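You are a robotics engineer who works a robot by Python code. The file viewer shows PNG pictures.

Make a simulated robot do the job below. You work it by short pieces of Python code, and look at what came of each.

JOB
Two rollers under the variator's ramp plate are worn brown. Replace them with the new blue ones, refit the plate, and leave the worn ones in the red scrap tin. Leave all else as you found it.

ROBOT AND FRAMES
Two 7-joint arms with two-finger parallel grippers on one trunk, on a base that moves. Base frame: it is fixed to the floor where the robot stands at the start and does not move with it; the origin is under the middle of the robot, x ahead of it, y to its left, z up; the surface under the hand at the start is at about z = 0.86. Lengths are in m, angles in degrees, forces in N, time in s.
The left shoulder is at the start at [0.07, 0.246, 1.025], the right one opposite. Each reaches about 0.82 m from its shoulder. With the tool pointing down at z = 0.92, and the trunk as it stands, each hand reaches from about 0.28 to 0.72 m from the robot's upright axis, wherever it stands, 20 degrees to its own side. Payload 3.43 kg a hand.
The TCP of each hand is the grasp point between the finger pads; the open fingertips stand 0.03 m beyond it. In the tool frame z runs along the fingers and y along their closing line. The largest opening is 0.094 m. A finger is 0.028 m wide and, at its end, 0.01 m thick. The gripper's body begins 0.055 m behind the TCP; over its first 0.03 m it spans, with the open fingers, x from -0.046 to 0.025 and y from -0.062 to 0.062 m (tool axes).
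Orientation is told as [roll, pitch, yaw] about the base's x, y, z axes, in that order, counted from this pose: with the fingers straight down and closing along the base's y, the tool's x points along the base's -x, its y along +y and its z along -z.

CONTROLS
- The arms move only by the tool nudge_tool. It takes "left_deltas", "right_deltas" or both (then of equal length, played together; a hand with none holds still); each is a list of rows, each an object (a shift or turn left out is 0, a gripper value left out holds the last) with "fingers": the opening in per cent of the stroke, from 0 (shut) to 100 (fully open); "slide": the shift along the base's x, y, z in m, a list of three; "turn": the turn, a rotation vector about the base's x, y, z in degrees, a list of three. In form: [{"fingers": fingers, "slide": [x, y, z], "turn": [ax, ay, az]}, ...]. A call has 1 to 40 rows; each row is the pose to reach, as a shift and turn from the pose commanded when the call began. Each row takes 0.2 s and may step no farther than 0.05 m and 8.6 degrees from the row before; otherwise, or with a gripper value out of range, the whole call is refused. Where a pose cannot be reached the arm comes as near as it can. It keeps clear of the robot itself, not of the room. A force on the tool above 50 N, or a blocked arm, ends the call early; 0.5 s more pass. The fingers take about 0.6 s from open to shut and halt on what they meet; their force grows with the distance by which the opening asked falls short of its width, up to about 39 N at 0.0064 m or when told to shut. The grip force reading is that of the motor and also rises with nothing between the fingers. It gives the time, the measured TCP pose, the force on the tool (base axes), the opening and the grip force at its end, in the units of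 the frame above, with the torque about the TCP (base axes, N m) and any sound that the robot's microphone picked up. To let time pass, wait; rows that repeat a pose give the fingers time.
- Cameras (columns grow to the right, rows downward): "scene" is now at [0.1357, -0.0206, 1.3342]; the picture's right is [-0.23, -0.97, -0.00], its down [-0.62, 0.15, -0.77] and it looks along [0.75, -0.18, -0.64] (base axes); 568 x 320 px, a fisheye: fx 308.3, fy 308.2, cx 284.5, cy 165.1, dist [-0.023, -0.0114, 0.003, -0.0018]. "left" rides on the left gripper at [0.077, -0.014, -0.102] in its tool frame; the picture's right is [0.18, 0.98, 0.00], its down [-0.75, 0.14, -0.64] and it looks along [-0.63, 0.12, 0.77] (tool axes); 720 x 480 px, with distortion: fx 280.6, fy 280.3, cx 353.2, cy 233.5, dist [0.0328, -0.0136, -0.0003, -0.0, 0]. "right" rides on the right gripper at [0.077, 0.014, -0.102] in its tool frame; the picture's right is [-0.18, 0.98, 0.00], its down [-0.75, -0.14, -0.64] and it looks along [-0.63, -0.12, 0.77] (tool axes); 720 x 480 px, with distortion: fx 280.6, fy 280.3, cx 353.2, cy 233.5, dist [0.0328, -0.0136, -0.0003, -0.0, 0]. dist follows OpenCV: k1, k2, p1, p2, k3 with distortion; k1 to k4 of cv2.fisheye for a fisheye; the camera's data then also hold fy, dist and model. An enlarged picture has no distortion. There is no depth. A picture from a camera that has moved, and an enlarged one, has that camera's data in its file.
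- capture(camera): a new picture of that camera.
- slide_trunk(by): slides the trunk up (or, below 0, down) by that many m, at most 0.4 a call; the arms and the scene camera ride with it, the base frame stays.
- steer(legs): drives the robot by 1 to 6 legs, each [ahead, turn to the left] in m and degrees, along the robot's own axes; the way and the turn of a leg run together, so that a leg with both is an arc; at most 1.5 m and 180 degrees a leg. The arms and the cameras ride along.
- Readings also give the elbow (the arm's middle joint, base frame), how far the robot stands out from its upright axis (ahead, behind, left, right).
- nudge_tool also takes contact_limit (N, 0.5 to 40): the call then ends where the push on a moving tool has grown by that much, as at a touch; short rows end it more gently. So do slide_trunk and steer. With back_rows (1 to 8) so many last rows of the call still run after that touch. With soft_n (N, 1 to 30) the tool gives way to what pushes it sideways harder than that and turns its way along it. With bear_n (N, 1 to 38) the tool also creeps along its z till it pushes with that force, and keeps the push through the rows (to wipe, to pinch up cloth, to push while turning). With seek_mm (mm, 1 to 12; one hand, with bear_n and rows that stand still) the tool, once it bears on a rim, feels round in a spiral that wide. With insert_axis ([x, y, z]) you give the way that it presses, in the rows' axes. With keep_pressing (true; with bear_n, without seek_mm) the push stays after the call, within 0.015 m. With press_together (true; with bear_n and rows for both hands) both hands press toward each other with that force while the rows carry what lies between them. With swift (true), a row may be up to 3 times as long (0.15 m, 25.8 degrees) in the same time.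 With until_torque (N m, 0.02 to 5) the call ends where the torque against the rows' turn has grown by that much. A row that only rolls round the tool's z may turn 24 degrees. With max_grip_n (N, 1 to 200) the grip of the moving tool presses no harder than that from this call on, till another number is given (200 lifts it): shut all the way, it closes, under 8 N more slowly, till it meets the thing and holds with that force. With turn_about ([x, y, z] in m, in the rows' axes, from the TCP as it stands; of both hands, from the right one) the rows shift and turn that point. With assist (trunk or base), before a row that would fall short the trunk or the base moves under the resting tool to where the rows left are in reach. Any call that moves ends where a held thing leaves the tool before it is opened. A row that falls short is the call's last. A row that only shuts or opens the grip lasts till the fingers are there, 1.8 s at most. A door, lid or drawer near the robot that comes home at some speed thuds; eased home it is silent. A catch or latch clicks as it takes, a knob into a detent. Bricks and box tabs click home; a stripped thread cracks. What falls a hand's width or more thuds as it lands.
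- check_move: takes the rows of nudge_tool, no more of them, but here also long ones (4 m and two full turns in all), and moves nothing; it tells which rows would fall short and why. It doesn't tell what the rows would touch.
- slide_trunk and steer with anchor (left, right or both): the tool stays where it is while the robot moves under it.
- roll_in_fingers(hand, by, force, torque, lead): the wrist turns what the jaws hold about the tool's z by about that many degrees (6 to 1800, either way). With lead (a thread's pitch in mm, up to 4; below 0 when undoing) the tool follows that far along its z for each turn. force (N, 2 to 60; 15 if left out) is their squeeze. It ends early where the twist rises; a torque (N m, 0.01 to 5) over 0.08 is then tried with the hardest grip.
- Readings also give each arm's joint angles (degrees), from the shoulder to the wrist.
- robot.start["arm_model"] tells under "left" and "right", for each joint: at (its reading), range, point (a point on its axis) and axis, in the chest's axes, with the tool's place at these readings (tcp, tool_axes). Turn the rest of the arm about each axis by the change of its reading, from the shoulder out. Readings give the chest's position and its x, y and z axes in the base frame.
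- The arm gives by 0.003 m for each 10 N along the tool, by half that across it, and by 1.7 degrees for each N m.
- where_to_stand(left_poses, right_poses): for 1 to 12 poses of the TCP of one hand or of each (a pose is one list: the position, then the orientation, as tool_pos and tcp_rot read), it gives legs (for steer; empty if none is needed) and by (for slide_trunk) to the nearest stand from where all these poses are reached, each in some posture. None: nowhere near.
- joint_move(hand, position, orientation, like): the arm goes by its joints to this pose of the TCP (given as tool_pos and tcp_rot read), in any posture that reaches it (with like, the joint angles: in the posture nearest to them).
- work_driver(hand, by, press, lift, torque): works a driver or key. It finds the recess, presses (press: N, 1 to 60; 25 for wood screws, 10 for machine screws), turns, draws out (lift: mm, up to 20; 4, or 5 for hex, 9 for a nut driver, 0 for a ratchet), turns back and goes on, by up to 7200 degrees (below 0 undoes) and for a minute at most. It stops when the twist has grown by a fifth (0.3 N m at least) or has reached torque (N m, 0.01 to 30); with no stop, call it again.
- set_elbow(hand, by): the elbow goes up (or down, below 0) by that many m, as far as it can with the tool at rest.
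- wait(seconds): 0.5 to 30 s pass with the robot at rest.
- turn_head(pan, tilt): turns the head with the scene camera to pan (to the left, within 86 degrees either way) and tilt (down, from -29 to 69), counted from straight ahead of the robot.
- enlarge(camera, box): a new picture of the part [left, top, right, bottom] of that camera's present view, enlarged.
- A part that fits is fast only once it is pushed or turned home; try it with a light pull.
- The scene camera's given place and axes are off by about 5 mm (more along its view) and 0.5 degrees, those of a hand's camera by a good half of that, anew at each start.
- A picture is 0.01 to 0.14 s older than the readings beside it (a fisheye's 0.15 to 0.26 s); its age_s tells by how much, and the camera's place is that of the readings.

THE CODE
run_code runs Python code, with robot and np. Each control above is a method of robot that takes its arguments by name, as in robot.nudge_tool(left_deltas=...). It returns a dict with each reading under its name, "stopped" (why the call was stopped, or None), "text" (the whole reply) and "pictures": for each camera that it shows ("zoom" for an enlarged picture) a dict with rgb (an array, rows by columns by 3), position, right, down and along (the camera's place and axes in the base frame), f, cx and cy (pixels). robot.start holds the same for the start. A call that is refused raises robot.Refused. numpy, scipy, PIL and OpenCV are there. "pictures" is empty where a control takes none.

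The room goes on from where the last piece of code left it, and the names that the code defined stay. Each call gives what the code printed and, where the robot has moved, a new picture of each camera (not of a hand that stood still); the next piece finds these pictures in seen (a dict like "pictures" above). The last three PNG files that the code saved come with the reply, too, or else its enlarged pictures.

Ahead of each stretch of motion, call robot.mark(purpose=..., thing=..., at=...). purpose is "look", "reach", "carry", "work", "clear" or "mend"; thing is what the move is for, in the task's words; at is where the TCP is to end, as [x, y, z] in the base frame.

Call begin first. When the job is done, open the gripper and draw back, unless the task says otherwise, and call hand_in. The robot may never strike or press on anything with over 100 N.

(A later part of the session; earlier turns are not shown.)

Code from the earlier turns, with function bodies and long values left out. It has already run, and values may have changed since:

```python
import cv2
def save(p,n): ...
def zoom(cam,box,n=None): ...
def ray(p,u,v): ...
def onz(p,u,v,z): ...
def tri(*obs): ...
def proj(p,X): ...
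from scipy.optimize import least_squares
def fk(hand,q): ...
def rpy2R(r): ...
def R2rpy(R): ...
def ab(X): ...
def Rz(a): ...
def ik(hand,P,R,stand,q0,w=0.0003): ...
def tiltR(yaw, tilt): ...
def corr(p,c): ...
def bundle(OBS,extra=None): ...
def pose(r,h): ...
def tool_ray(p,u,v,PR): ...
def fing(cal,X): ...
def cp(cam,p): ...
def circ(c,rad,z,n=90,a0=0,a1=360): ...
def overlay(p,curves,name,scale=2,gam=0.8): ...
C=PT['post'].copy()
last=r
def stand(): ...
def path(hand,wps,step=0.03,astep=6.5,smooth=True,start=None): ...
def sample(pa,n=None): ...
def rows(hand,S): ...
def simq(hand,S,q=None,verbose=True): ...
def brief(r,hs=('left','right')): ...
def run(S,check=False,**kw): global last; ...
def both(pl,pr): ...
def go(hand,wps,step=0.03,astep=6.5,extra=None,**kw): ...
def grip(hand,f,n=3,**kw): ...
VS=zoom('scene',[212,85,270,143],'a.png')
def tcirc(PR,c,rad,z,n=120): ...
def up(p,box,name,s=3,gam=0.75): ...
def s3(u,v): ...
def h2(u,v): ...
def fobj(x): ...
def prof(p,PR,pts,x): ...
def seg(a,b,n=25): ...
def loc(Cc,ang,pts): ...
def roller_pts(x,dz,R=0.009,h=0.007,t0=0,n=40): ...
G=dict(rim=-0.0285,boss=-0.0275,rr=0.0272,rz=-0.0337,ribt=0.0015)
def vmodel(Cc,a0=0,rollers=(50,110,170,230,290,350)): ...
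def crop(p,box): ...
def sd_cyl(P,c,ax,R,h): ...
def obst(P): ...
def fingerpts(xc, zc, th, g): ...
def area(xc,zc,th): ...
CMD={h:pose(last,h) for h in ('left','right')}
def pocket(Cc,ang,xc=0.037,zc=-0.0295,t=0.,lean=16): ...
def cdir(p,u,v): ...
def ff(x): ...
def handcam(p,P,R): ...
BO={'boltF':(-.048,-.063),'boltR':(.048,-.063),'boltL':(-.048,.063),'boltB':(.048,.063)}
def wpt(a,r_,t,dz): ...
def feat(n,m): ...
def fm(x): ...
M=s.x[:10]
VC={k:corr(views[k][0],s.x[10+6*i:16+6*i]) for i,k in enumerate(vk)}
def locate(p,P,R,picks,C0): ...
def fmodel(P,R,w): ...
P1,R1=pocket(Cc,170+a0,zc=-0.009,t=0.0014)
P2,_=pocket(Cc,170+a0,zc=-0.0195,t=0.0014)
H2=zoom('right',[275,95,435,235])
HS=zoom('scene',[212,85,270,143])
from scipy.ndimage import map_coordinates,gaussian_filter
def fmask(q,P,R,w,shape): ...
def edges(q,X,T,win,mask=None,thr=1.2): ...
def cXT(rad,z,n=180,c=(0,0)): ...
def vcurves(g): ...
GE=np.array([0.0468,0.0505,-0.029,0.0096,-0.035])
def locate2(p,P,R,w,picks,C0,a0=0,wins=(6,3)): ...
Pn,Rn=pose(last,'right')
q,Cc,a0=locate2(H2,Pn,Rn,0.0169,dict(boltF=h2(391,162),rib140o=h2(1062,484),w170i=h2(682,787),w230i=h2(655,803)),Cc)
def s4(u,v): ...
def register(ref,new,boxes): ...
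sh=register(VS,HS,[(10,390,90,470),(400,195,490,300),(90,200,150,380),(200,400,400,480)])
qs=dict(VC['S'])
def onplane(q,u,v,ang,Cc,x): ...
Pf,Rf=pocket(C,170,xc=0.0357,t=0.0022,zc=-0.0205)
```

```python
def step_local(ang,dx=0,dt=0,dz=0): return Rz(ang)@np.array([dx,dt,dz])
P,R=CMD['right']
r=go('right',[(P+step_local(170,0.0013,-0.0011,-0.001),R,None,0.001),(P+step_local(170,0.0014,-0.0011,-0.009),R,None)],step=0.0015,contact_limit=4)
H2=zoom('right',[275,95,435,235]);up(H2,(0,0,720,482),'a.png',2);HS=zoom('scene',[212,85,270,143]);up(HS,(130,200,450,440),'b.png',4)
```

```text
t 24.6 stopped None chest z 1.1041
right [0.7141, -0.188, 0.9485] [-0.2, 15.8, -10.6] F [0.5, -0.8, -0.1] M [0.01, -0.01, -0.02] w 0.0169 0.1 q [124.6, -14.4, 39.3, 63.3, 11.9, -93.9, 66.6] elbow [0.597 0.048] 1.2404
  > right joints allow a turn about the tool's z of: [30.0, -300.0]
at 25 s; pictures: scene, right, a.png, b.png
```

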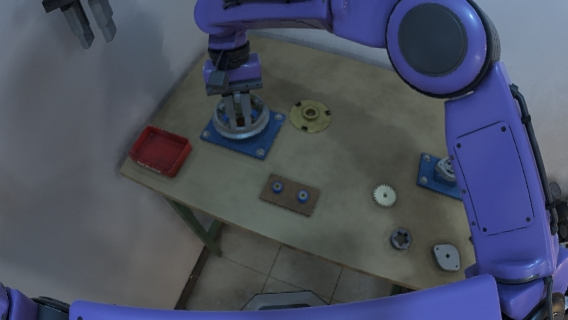

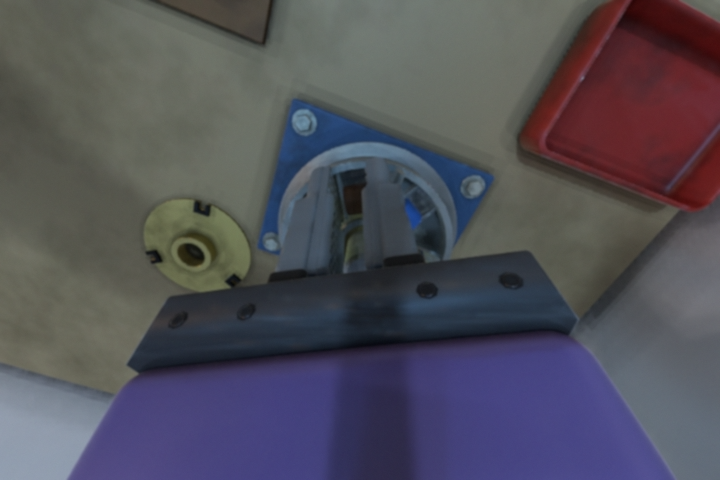

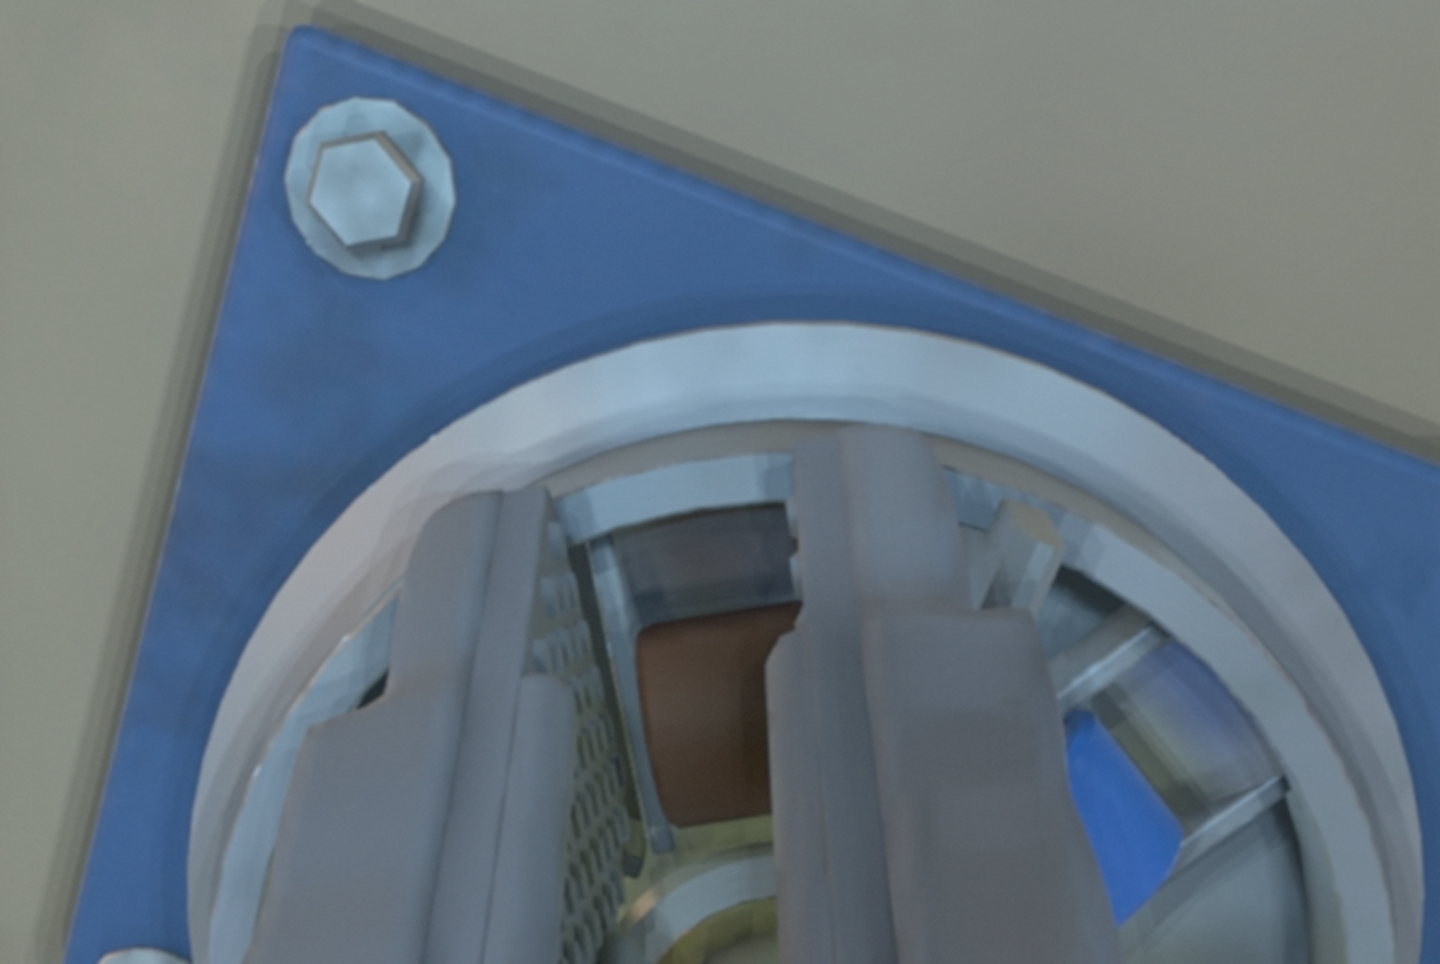

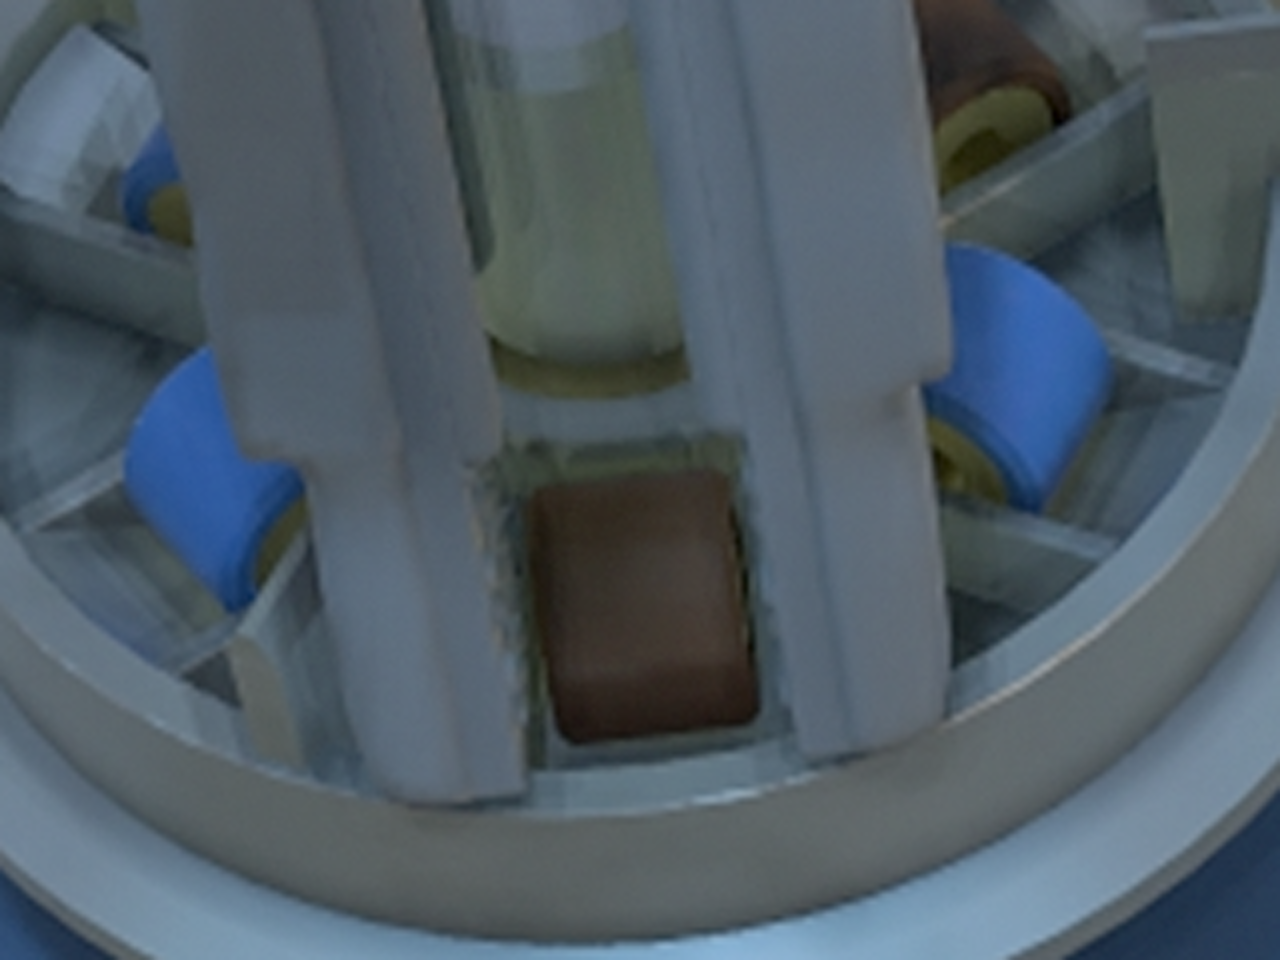

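```python
Pn,Rn=pose(last,'right')
q,Cc,a0=locate2(H2,Pn,Rn,0.0169,dict(boltF=h2(363,192),rib140o=h2(1060,541),w170i=h2(662,848)),Cc)
tip=Rz(-170-a0)@(Pn+0.03*Rn[:,2]-Cc);print('tip',tip)
for nm,(u,v) in dict(padRib=(527,793),padOther=(802,757)).items(): print(nm,onplane(qs,*s4(u,v),170,C,tip[0]+0.0135))
REF170=H2;G170=CMD['right'];G170_read=(Pn,Rn)
if tip[2]<-0.0283:
    r=grip('right',0,n=2,max_grip_n=18)
    H3=zoom('right',[275,95,435,235],'a.png')
    if 0.011<r['right_width']<0.0155:
        P,R=CMD['right'];robot.mark(purpose='carry',thing='worn roller',at=[0.728,-0.035,0.90])
        r=go('right',[(P+[0,0,0.03],R,None)],step=0.006,contact_limit=8)
        H4=zoom('right',[275,95,435,235],'b.png');HS=zoom('scene',[212,85,270,143],'c.png')
```

```text
picks only [ 0.7434 -0.1919  0.9494 -0.3175]
with edges [ 0.7433 -0.1924  0.9495 -0.6728] n 75 cost 10.3
tip [ 0.0376  0.0012 -0.0299]
padRib [ 0.0511 -0.0083 -0.0254]
padOther [ 0.0511  0.0102 -0.0252]
t 25.4 stopped None chest z 1.1041
right [0.714, -0.1877, 0.9485] [0.0, 15.8, -10.5] F [0.4, 1.3, -0.2] M [0.06, -0.04, -0.01] w 0.0136 17.5 q [124.6, -14.3, 39.3, 63.4, 11.9, -93.7, 66.5] elbow [0.597 0.048] 1.2404
  > right joints allow a turn about the tool's z of: [30.0, -300.0]
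t 27.1 stopped None chest z 1.1041
right [0.7137, -0.1892, 0.9783] [-0.3, 15.8, -10.6] F [0.4, -0.2, 0.4] M [-0.01, 0.0, 0.01] w 0.0136 17.4 q [127.4, -13.8, 40.4, 62.6, 14.7, -98.2, 68.5] elbow [0.591 0.043] 1.2533
  > right joints allow a turn about the tool's z of: [30.0, -300.0]
at 27 s; pictures: scene, right, a.png, b.png, c.png
```

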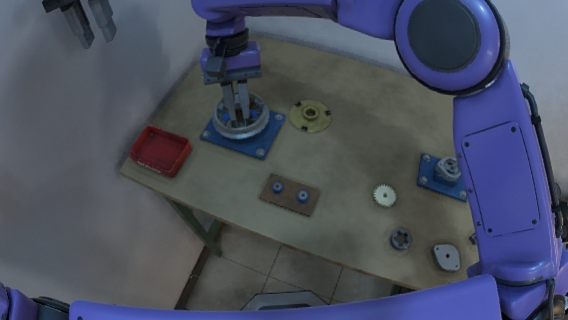

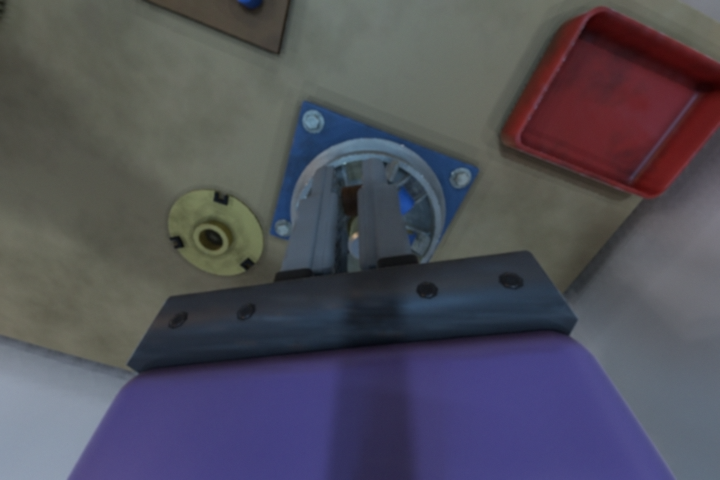

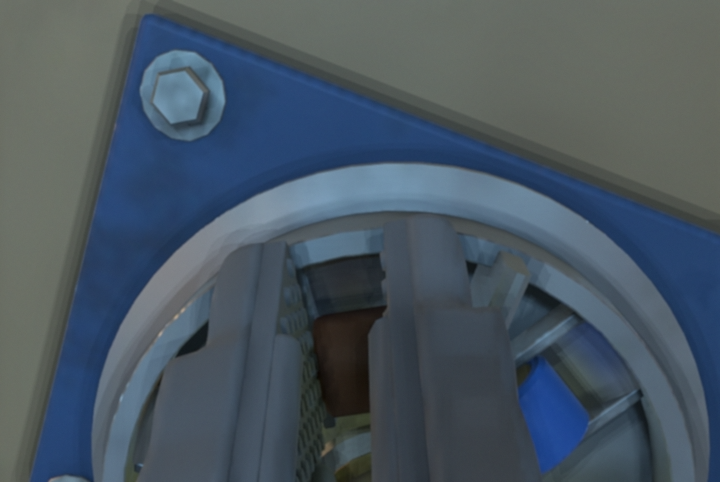

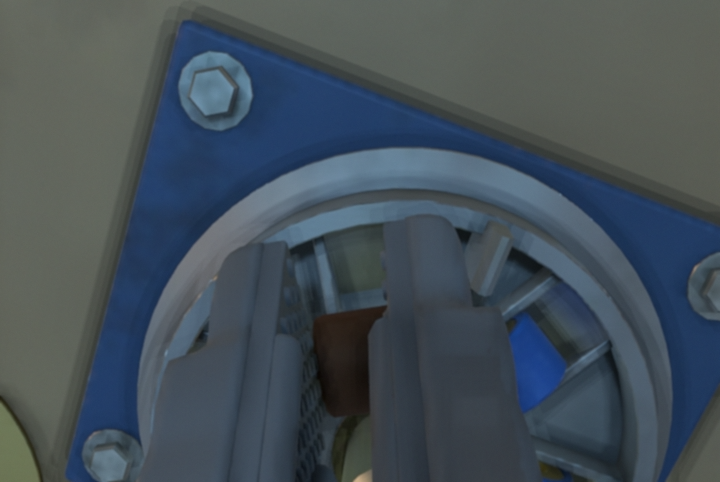

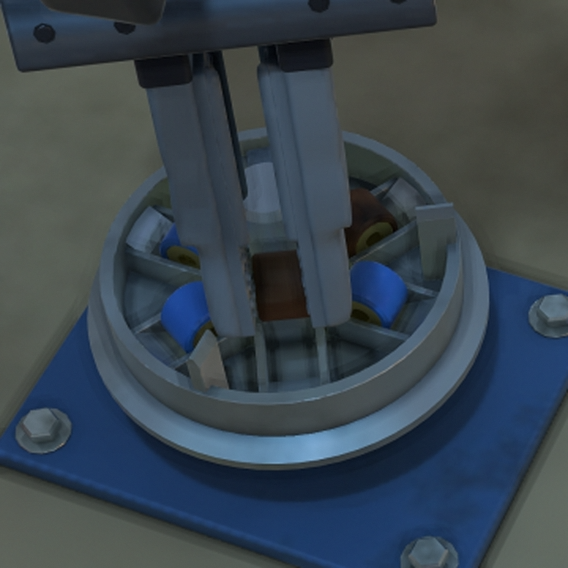

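```python
TR=zoom('right',[490,0,720,210],'a.png');TS=zoom('scene',[122,118,200,186],'b.png');TL=zoom('left',[290,0,420,130],'c.png')
```

```text
at 27 s; pictures: a.png, b.png, c.png
```

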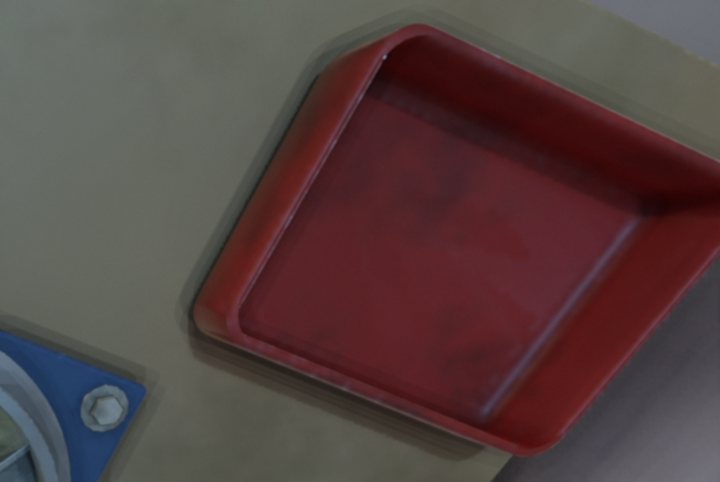

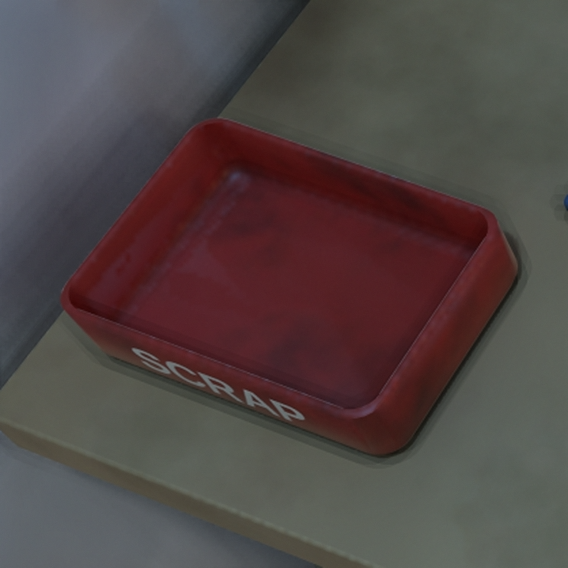

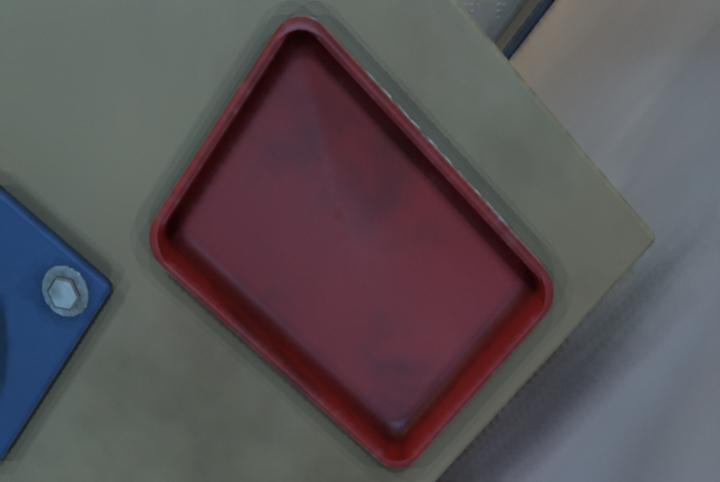

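```python
Pn,Rn=pose(last,'right');qr=handcam(TR,Pn,Rn);ql=cp('left',TL);qc=cp('scene',TS)
for n,o in dict(fr=[(qr,410,30),(qc,358,412),(ql,299,22)],br=[(qr,234,330),(qc,491,218),(ql,154,243)],bl=[(qr,538,448),(qc,208,123),(ql,397,464)],fl=[(qc,67,300),(ql,549,292)],floor=[(qr,483,412),(qc,236,180),(ql,397,426)],boltL=[(qr,104,411),(ql,62,292)],outerbr=[(qr,198,322),(qc,516,268)]).items(): print(n,tri(*o))
RT=tiltR(25,6)
def at(point,R,off): return np.array(point)-R@np.array(off)
ROFF=(-0.0098,0,0.031)
P,R=CMD['right']
wps=[(at([0.712,-0.14,0.965],tiltR(0,-10),ROFF),tiltR(0,-10),None),(at([0.730,-0.035,0.935],RT,ROFF),RT,None),(at([0.735,-0.022,0.90],RT,ROFF),RT,None,0.02)]
S=sample(path('right',wps,step=0.025));simq('right',S);run({'right':S+[(at([0.735,-0.022,0.872],RT,ROFF),RT,None)]},check=True)
```

```text
fr (array([ 0.6706, -0.0225,  0.8857]), [0.0017, 0.0017, 0.0013])
br (array([ 0.7308, -0.0738,  0.8852]), [0.0023, 0.0018, 0.0026])
bl (array([0.8033, 0.0122, 0.8844]), [0.0013, 0.0014, 0.0014])
fl (array([0.7414, 0.0618, 0.8896]), [0.0007, 0.0007])
floor (array([0.7964, 0.0128, 0.8613]), [0.0013, 0.001, 0.0015])
boltL (array([ 0.7502, -0.1127,  0.8601]), [0.0016, 0.0016])
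outerbr (array([ 0.7341, -0.073 ,  0.8525]), [0.0006, 0.0006])
right q [  92.  -20.   90.   56.  -60. -102.   68.] elbow [0.6  0.09] 1.114 max b 0.09 err 0.0038
right hand would fall short: row 6, 7, 8, 9, 10 (row 6: the arm would meet the robot's body; short by 0.011 m and 3.0 degrees; another posture of the arm reaches the last pose; with assist the robot looks for a place from which the rows are in reach)
at 27 s; pictures: scene
```

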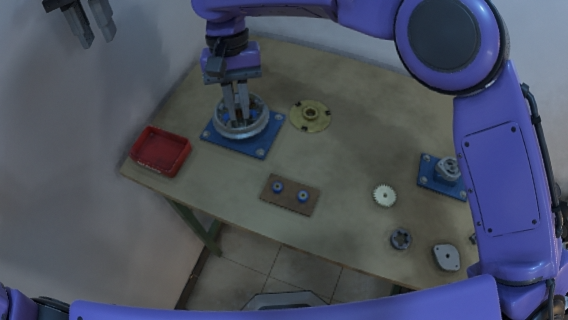

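```python
RT=tiltR(35,25)
wps=[(at([0.712,-0.145,0.962],tiltR(3,-4),ROFF),tiltR(3,-4),None),(at([0.722,-0.045,0.925],RT,ROFF),RT,None),(at([0.730,-0.022,0.895],RT,ROFF),RT,None,0.02),(at([0.731,-0.020,0.878],RT,ROFF),RT,None,0.01)]
S=sample(path('right',wps,step=0.025));simq('right',S);run({'right':S+[(at([0.731,-0.020,0.868],RT,ROFF),RT,None)]},check=True);print(len(S))
```

```text
right q [125. -20.  54.  82. -48. -40.  47.] elbow [0.571 0.069] 1.242 max b 0.069 err 0.0
every row is in reach
14
at 27 s; pictures: scene
```

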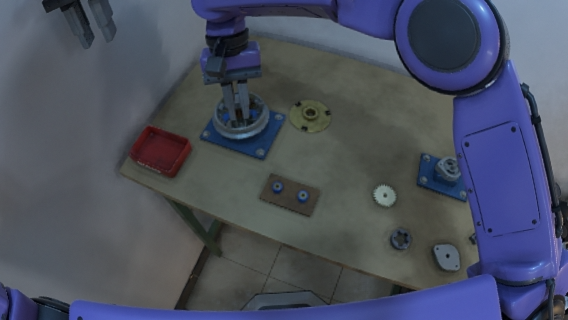

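```python
r=run({'right':S})
if not r['stopped']:
    r=go('right',[(at([0.731,-0.020,0.866],RT,ROFF),RT,None)],step=0.003,contact_limit=2.5)
    print('roller centre',np.array(r['right_tool_pos'])+rpy2R(r['right_tcp_rot'])@ROFF)
TS=zoom('scene',[122,118,200,186],'b.png')
```

```text
t 31.0 stopped None chest z 1.1038
right [0.712, -0.035, 0.9029] [0.2, -25.2, 34.5] F [-0.2, -0.1, 0.4] M [0.03, 0.01, 0.03] w 0.0135 17.3 q [107.1, -9.5, 69.9, 82.5, -71.5, -59.7, 61.0] elbow [0.632 0.049] 1.1771
  > right joints allow a turn about the tool's z of: [120.0, -230.0]
t 32.5 stopped stopped in row 5 (right hand): the force on the tool changed by as much as was asked; the commanded pose now lies on the row's line, as far along as the tool got chest z 1.1039
right [0.7129, -0.0334, 0.8978] [0.2, -25.2, 34.5] F [-0.2, 0.0, 0.9] M [0.02, 0.01, 0.01] w 0.0135 16.7 q [106.2, -9.7, 69.8, 82.1, -72.4, -59.7, 61.2] elbow [0.634 0.049] 1.1706
  > right joints allow a turn about the tool's z of: [120.0, -230.0]
  > stopped in row 5 (right hand): the force on the tool changed by as much as was asked; the commanded pose now lies on the row's line, as far along as the tool got
roller centre [ 0.731  -0.0208  0.8739]
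at 32 s; pictures: scene, right, b.png
```

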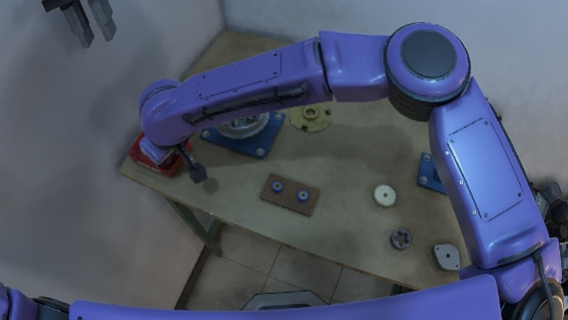

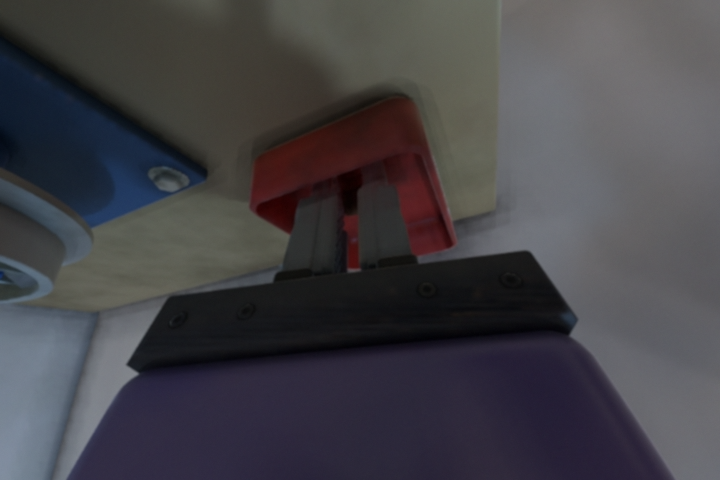

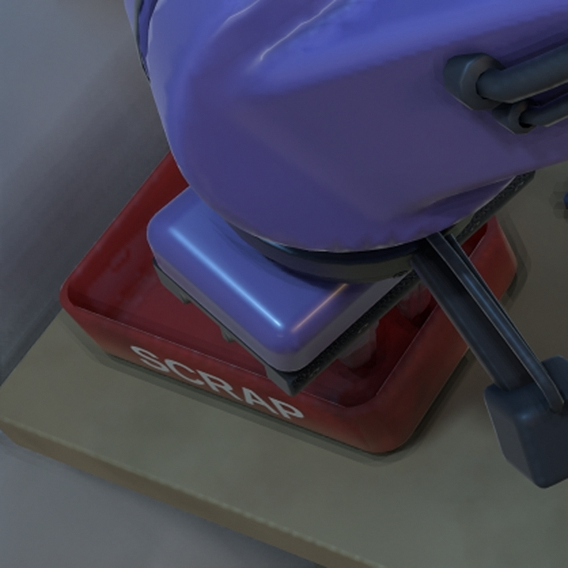

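```python
CR=np.array([0.7435,-0.1927,0.949]);TIP=(0,0,0.03)
robot.mark(purpose='clear',thing='worn roller',at=[0.712,-0.045,0.96])
P,R=CMD['right']
r=run({'right':[(P,R,19.5),(P,R,19.5)]})
CMD['right']=pose(last,'right');P,R=CMD['right']
Ph,Rh=pocket(CR,290,zc=-0.004,t=0.0013)
Rm_=tiltR(75,3)
wps=[(P+[-0.004,-0.004,0.035],R,None),(at([0.735,-0.11,0.975],Rm_,TIP),Rm_,18.1),(Ph+[0,0.004,0.03],Rh,18.1),(Ph,Rh,18.1,0.012)]
S=sample(path('right',wps,astep=7.5));simq('right',S);run({'right':S},check=True)
robot.mark(purpose='reach',thing='worn roller',at=[float(x) for x in pocket(CR,290)[0]])
r=run({'right':S})
H1=zoom('right',[275,85,435,225]);up(H1,(0,0,720,482),'a.png',2);HS=zoom('scene',[212,85,270,143],'b.png');TS=zoom('scene',[122,118,200,186],'c.png')
```

```text
t 33.4 stopped None chest z 1.104
right [0.7132, -0.0332, 0.8975] [0.2, -25.2, 34.5] F [-0.2, 0.2, -0.1] M [-0.01, -0.01, 0.0] w 0.0182 0.1 q [106.2, -9.8, 69.8, 82.0, -72.3, -59.7, 61.1] elbow [0.63 0.05] 1.1711
  > right joints allow a turn about the tool's z of: [120.0, -230.0]
right q [ 104.   -0.   81.   69.  -48. -117.  -19.] elbow [0.659 0.011] 1.168 max b 0.044 err 0.0
every row is in reach
t 37.2 stopped None chest z 1.1024
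right [0.7542, -0.221, 0.9713] [0.1, 16.2, 110.2] F [0.5, 1.0, -0.3] M [-0.01, 0.01, -0.01] w 0.0182 0.0 q [104.5, 0.1, 79.9, 69.8, -47.8, -116.3, -18.6] elbow [0.662 0.009] 1.1685
  > right joints allow a turn about the tool's z of: [220.0, -180.0]
at 37 s; pictures: scene, right, a.png, b.png, c.png
```

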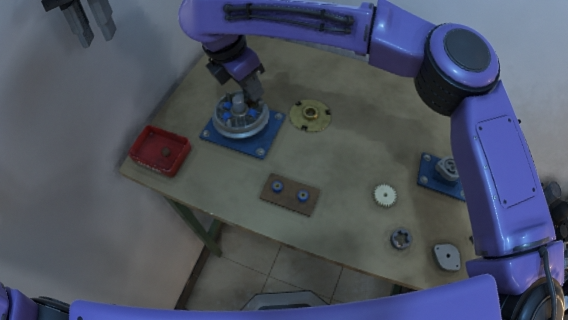

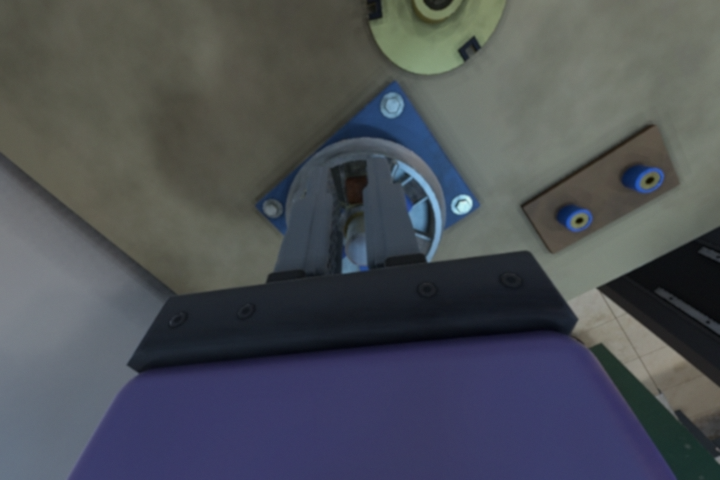

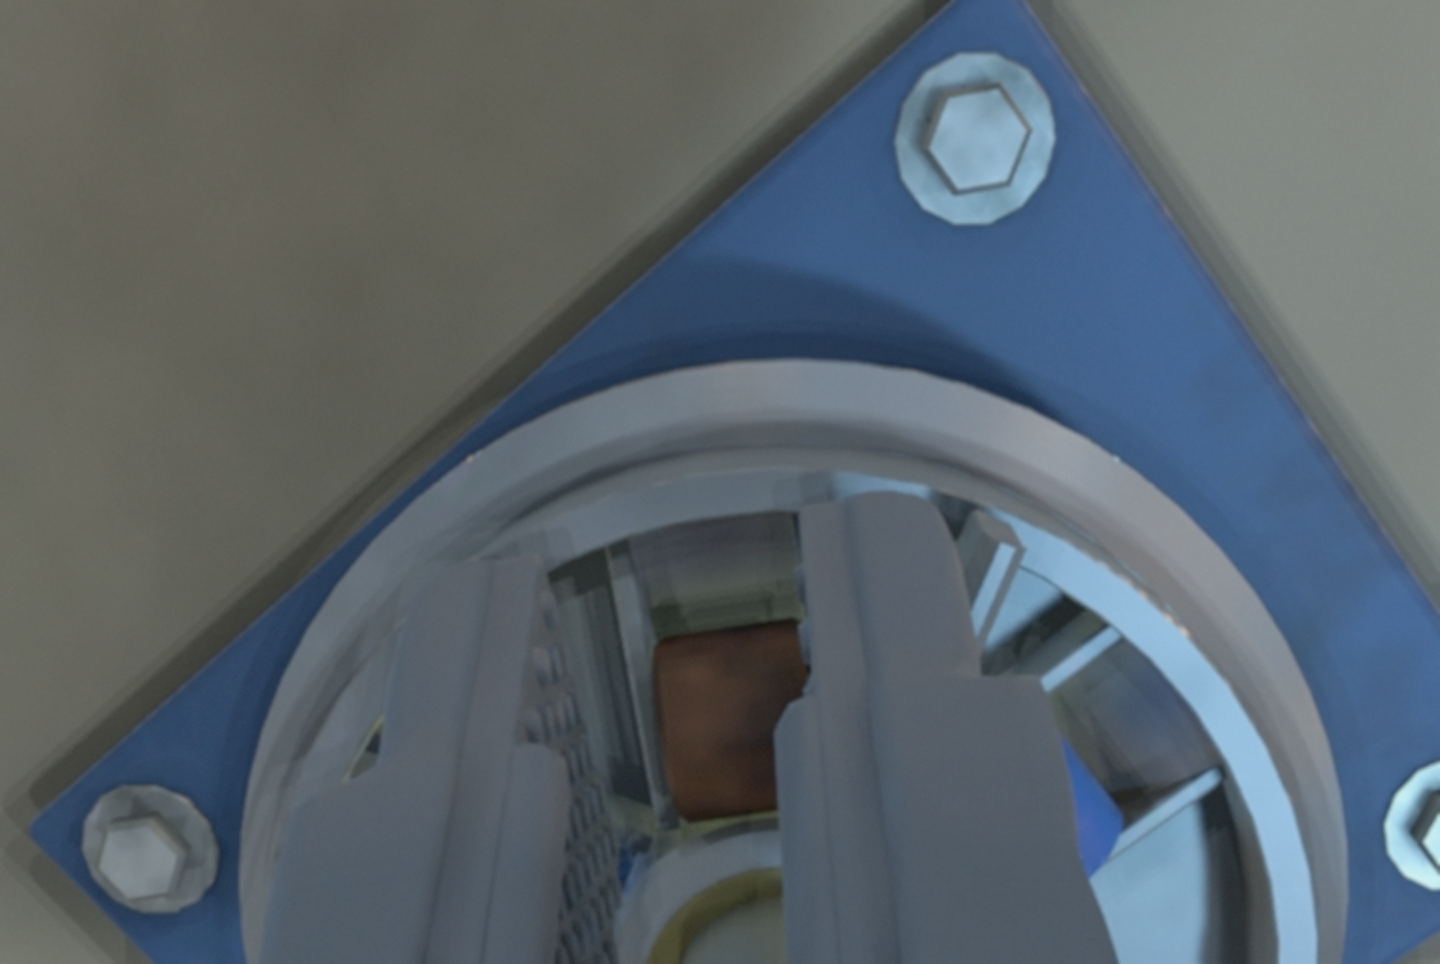

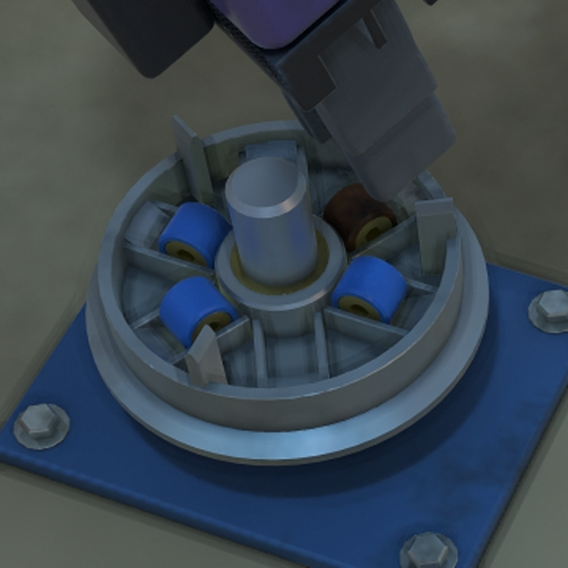

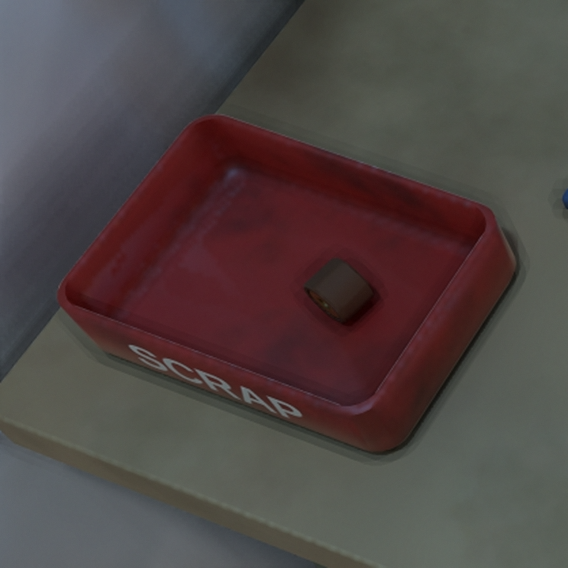

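```python
Pn,Rn=pose(last,'right')
def feat(n,m):
    if n in BO: return Rz(-40)@np.array([*BO[n],m[0]])
    if n=='post': return np.zeros(3)
    a=float(''.join(c for c in n if c.isdigit()))
    if n.startswith('rib'): return wpt(a,m[1] if n[-1]=='i' else m[2],0,m[3])
    sg={'p':1,'m':-1}.get(n[-1]) or {230:-1,290:-1,110:1,50:1,170:1}[int(a)]
    if n[0]=='h': return wpt(a,m[4],sg*m[5],m[6])
    if n[0]=='w': return wpt(a,m[7],sg*m[8],m[9])
q,Cc,a0=locate2(H1,Pn,Rn,0.0182,dict(boltR=h2(980,139),boltB=h2(138,858),rib260o=h2(1016,546),w290ip=h2(668,826)),CR)
print('tip',Rz(-290-a0)@(Pn+0.03*Rn[:,2]-Cc))
overlay(q,vmodel(Cc,a0)+[fmodel(Pn,Rn,0.0182)],'a.png',2)
CARD1=zoom('right',[515,115,695,260],'b.png');CARD1_PR=(Pn,Rn)
```

```text
picks only [ 0.7439 -0.194   0.9485 -0.6071]
with edges [ 0.7442 -0.1943  0.9494 -0.7602] n 97 cost 10.9
tip [ 0.0369  0.0007 -0.0069]
at 37 s; pictures: a.png, b.png
```

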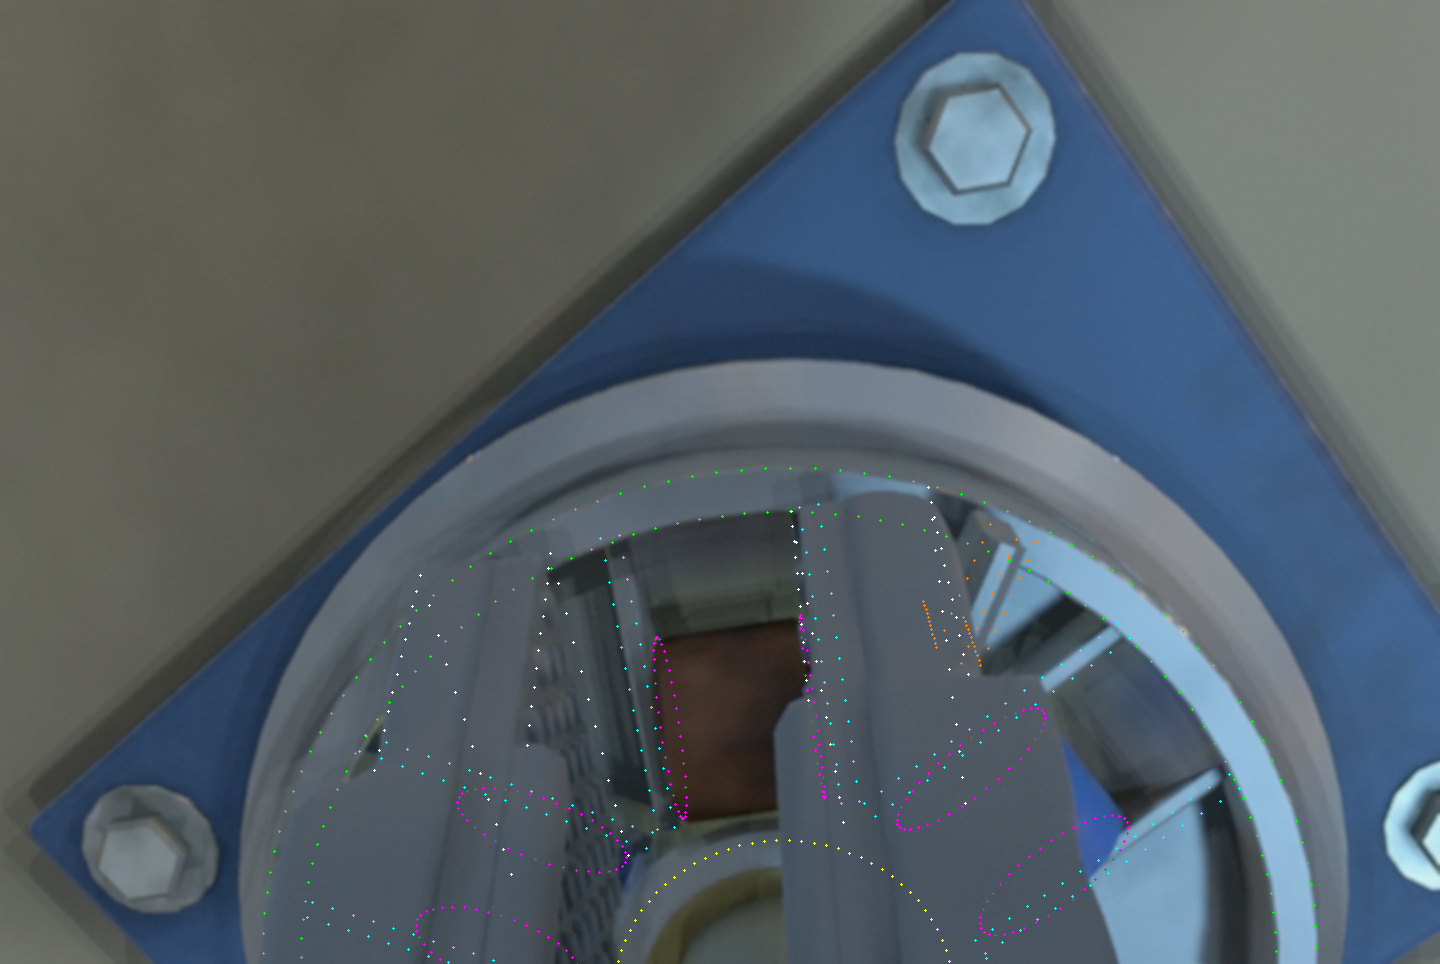

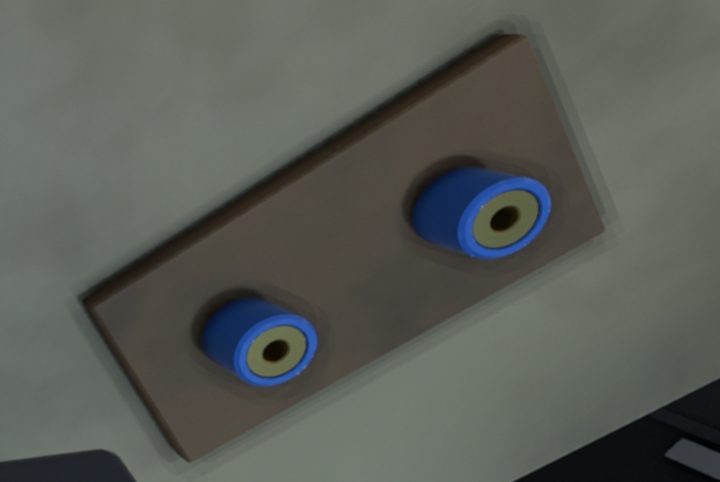

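```python
CMD['right']=(Pn,Rn)
P1,R1=pocket(Cc,290+a0,xc=0.0375,zc=-0.011,t=0.0019);P2,_=pocket(Cc,290+a0,xc=0.0375,zc=-0.0205,t=0.0019)
r=go('right',[(P1,R1,None),(P2,R1,None)],step=0.0035,contact_limit=4)
H2=zoom('right',[275,85,435,225]);up(H2,(0,0,720,482),'a.png',2)
```

```text
t 38.4 stopped None chest z 1.1014
right [0.7545, -0.2213, 0.9581] [-0.3, 15.9, 109.5] F [0.2, -0.5, 0.7] M [0.03, -0.04, 0.01] w 0.0182 0.1 q [102.6, 0.3, 80.5, 69.8, -49.9, -115.6, -18.2] elbow [0.665 0.01 ] 1.1619
  > right joints allow a turn about the tool's z of: [210.0, -180.0]
at 38 s; pictures: scene, right, a.png
```

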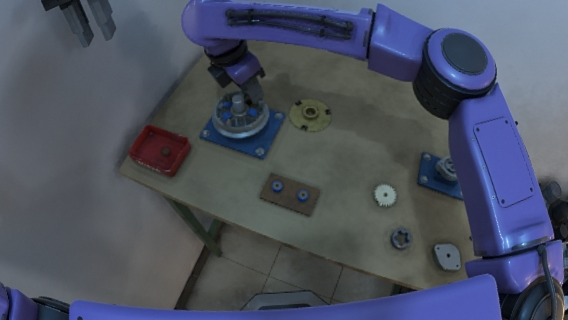

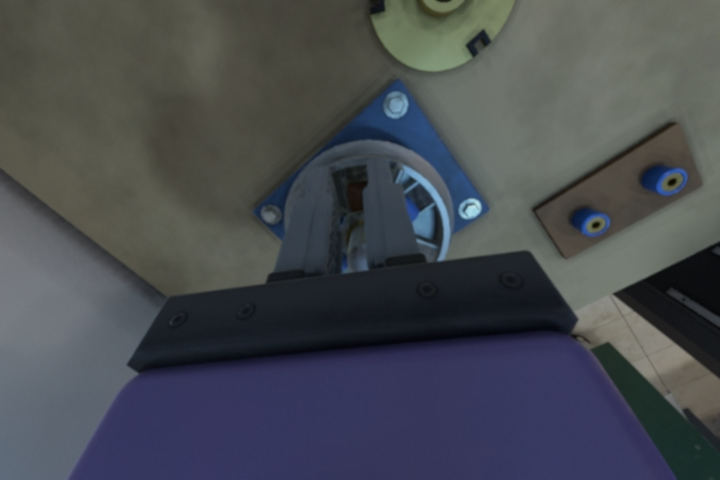

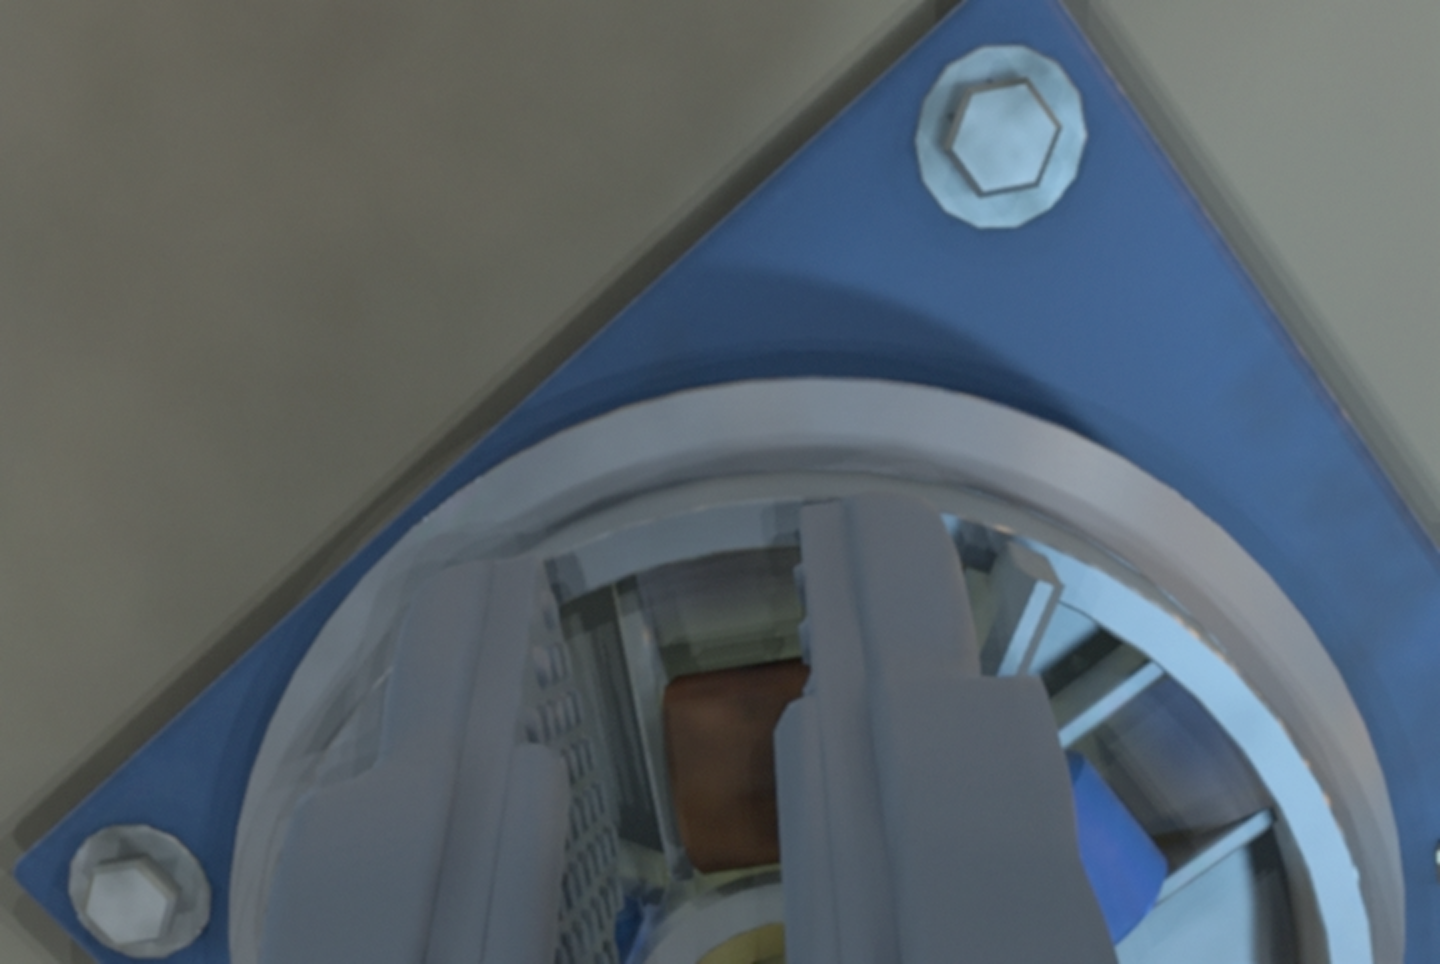

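```python
Pn,Rn=pose(last,'right')
q,Cc,a0=locate2(H2,Pn,Rn,0.0182,dict(boltR=h2(1005,137),boltB=h2(126,901),rib260o=h2(1056,584),w290ip=h2(681,880)),Cc)
tip=Rz(-290-a0)@(Pn+0.03*Rn[:,2]-Cc);print('tip',tip)
d=np.array([0.0376,0.0018,-0.0297])-tip;print('delta',d)
P,R=CMD['right']
if abs(d[0])<0.002 and abs(d[1])<0.002:
    r=go('right',[(P+step_local(290,d[0],d[1],-0.001),R,None,0.001),(P+step_local(290,*d),R,None)],step=0.0015,contact_limit=4)
    H2=zoom('right',[275,85,435,225]);up(H2,(0,0,720,482),'a.png',2);HS=zoom('scene',[212,85,270,143],'b.png')
```

```text
picks only [ 0.7425 -0.1938  0.9486 -0.5517]
with edges [ 0.7427 -0.194   0.9487 -0.5889] n 79 cost 9.1
tip [ 0.0379  0.0023 -0.0195]
delta [-0.0003 -0.0005 -0.0102]
t 40.6 stopped stopped in row 8 (right hand): the force on the tool changed by as much as was asked; the commanded pose now lies on the row's line, as far along as the tool got chest z 1.1013
right [0.7544, -0.2214, 0.9521] [-0.3, 15.9, 109.5] F [0.0, -0.2, 0.0] M [0.01, -0.01, 0.01] w 0.0181 0.0 q [102.1, 0.4, 79.9, 70.1, -50.7, -114.5, -18.4] elbow [0.664 0.012] 1.1601
  > right joints allow a turn about the tool's z of: [210.0, -180.0]
  > stopped in row 8 (right hand): the force on the tool changed by as much as was asked; the commanded pose now lies on the row's line, as far along as the tool got
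at 41 s; pictures: scene, right, a.png, b.png
```

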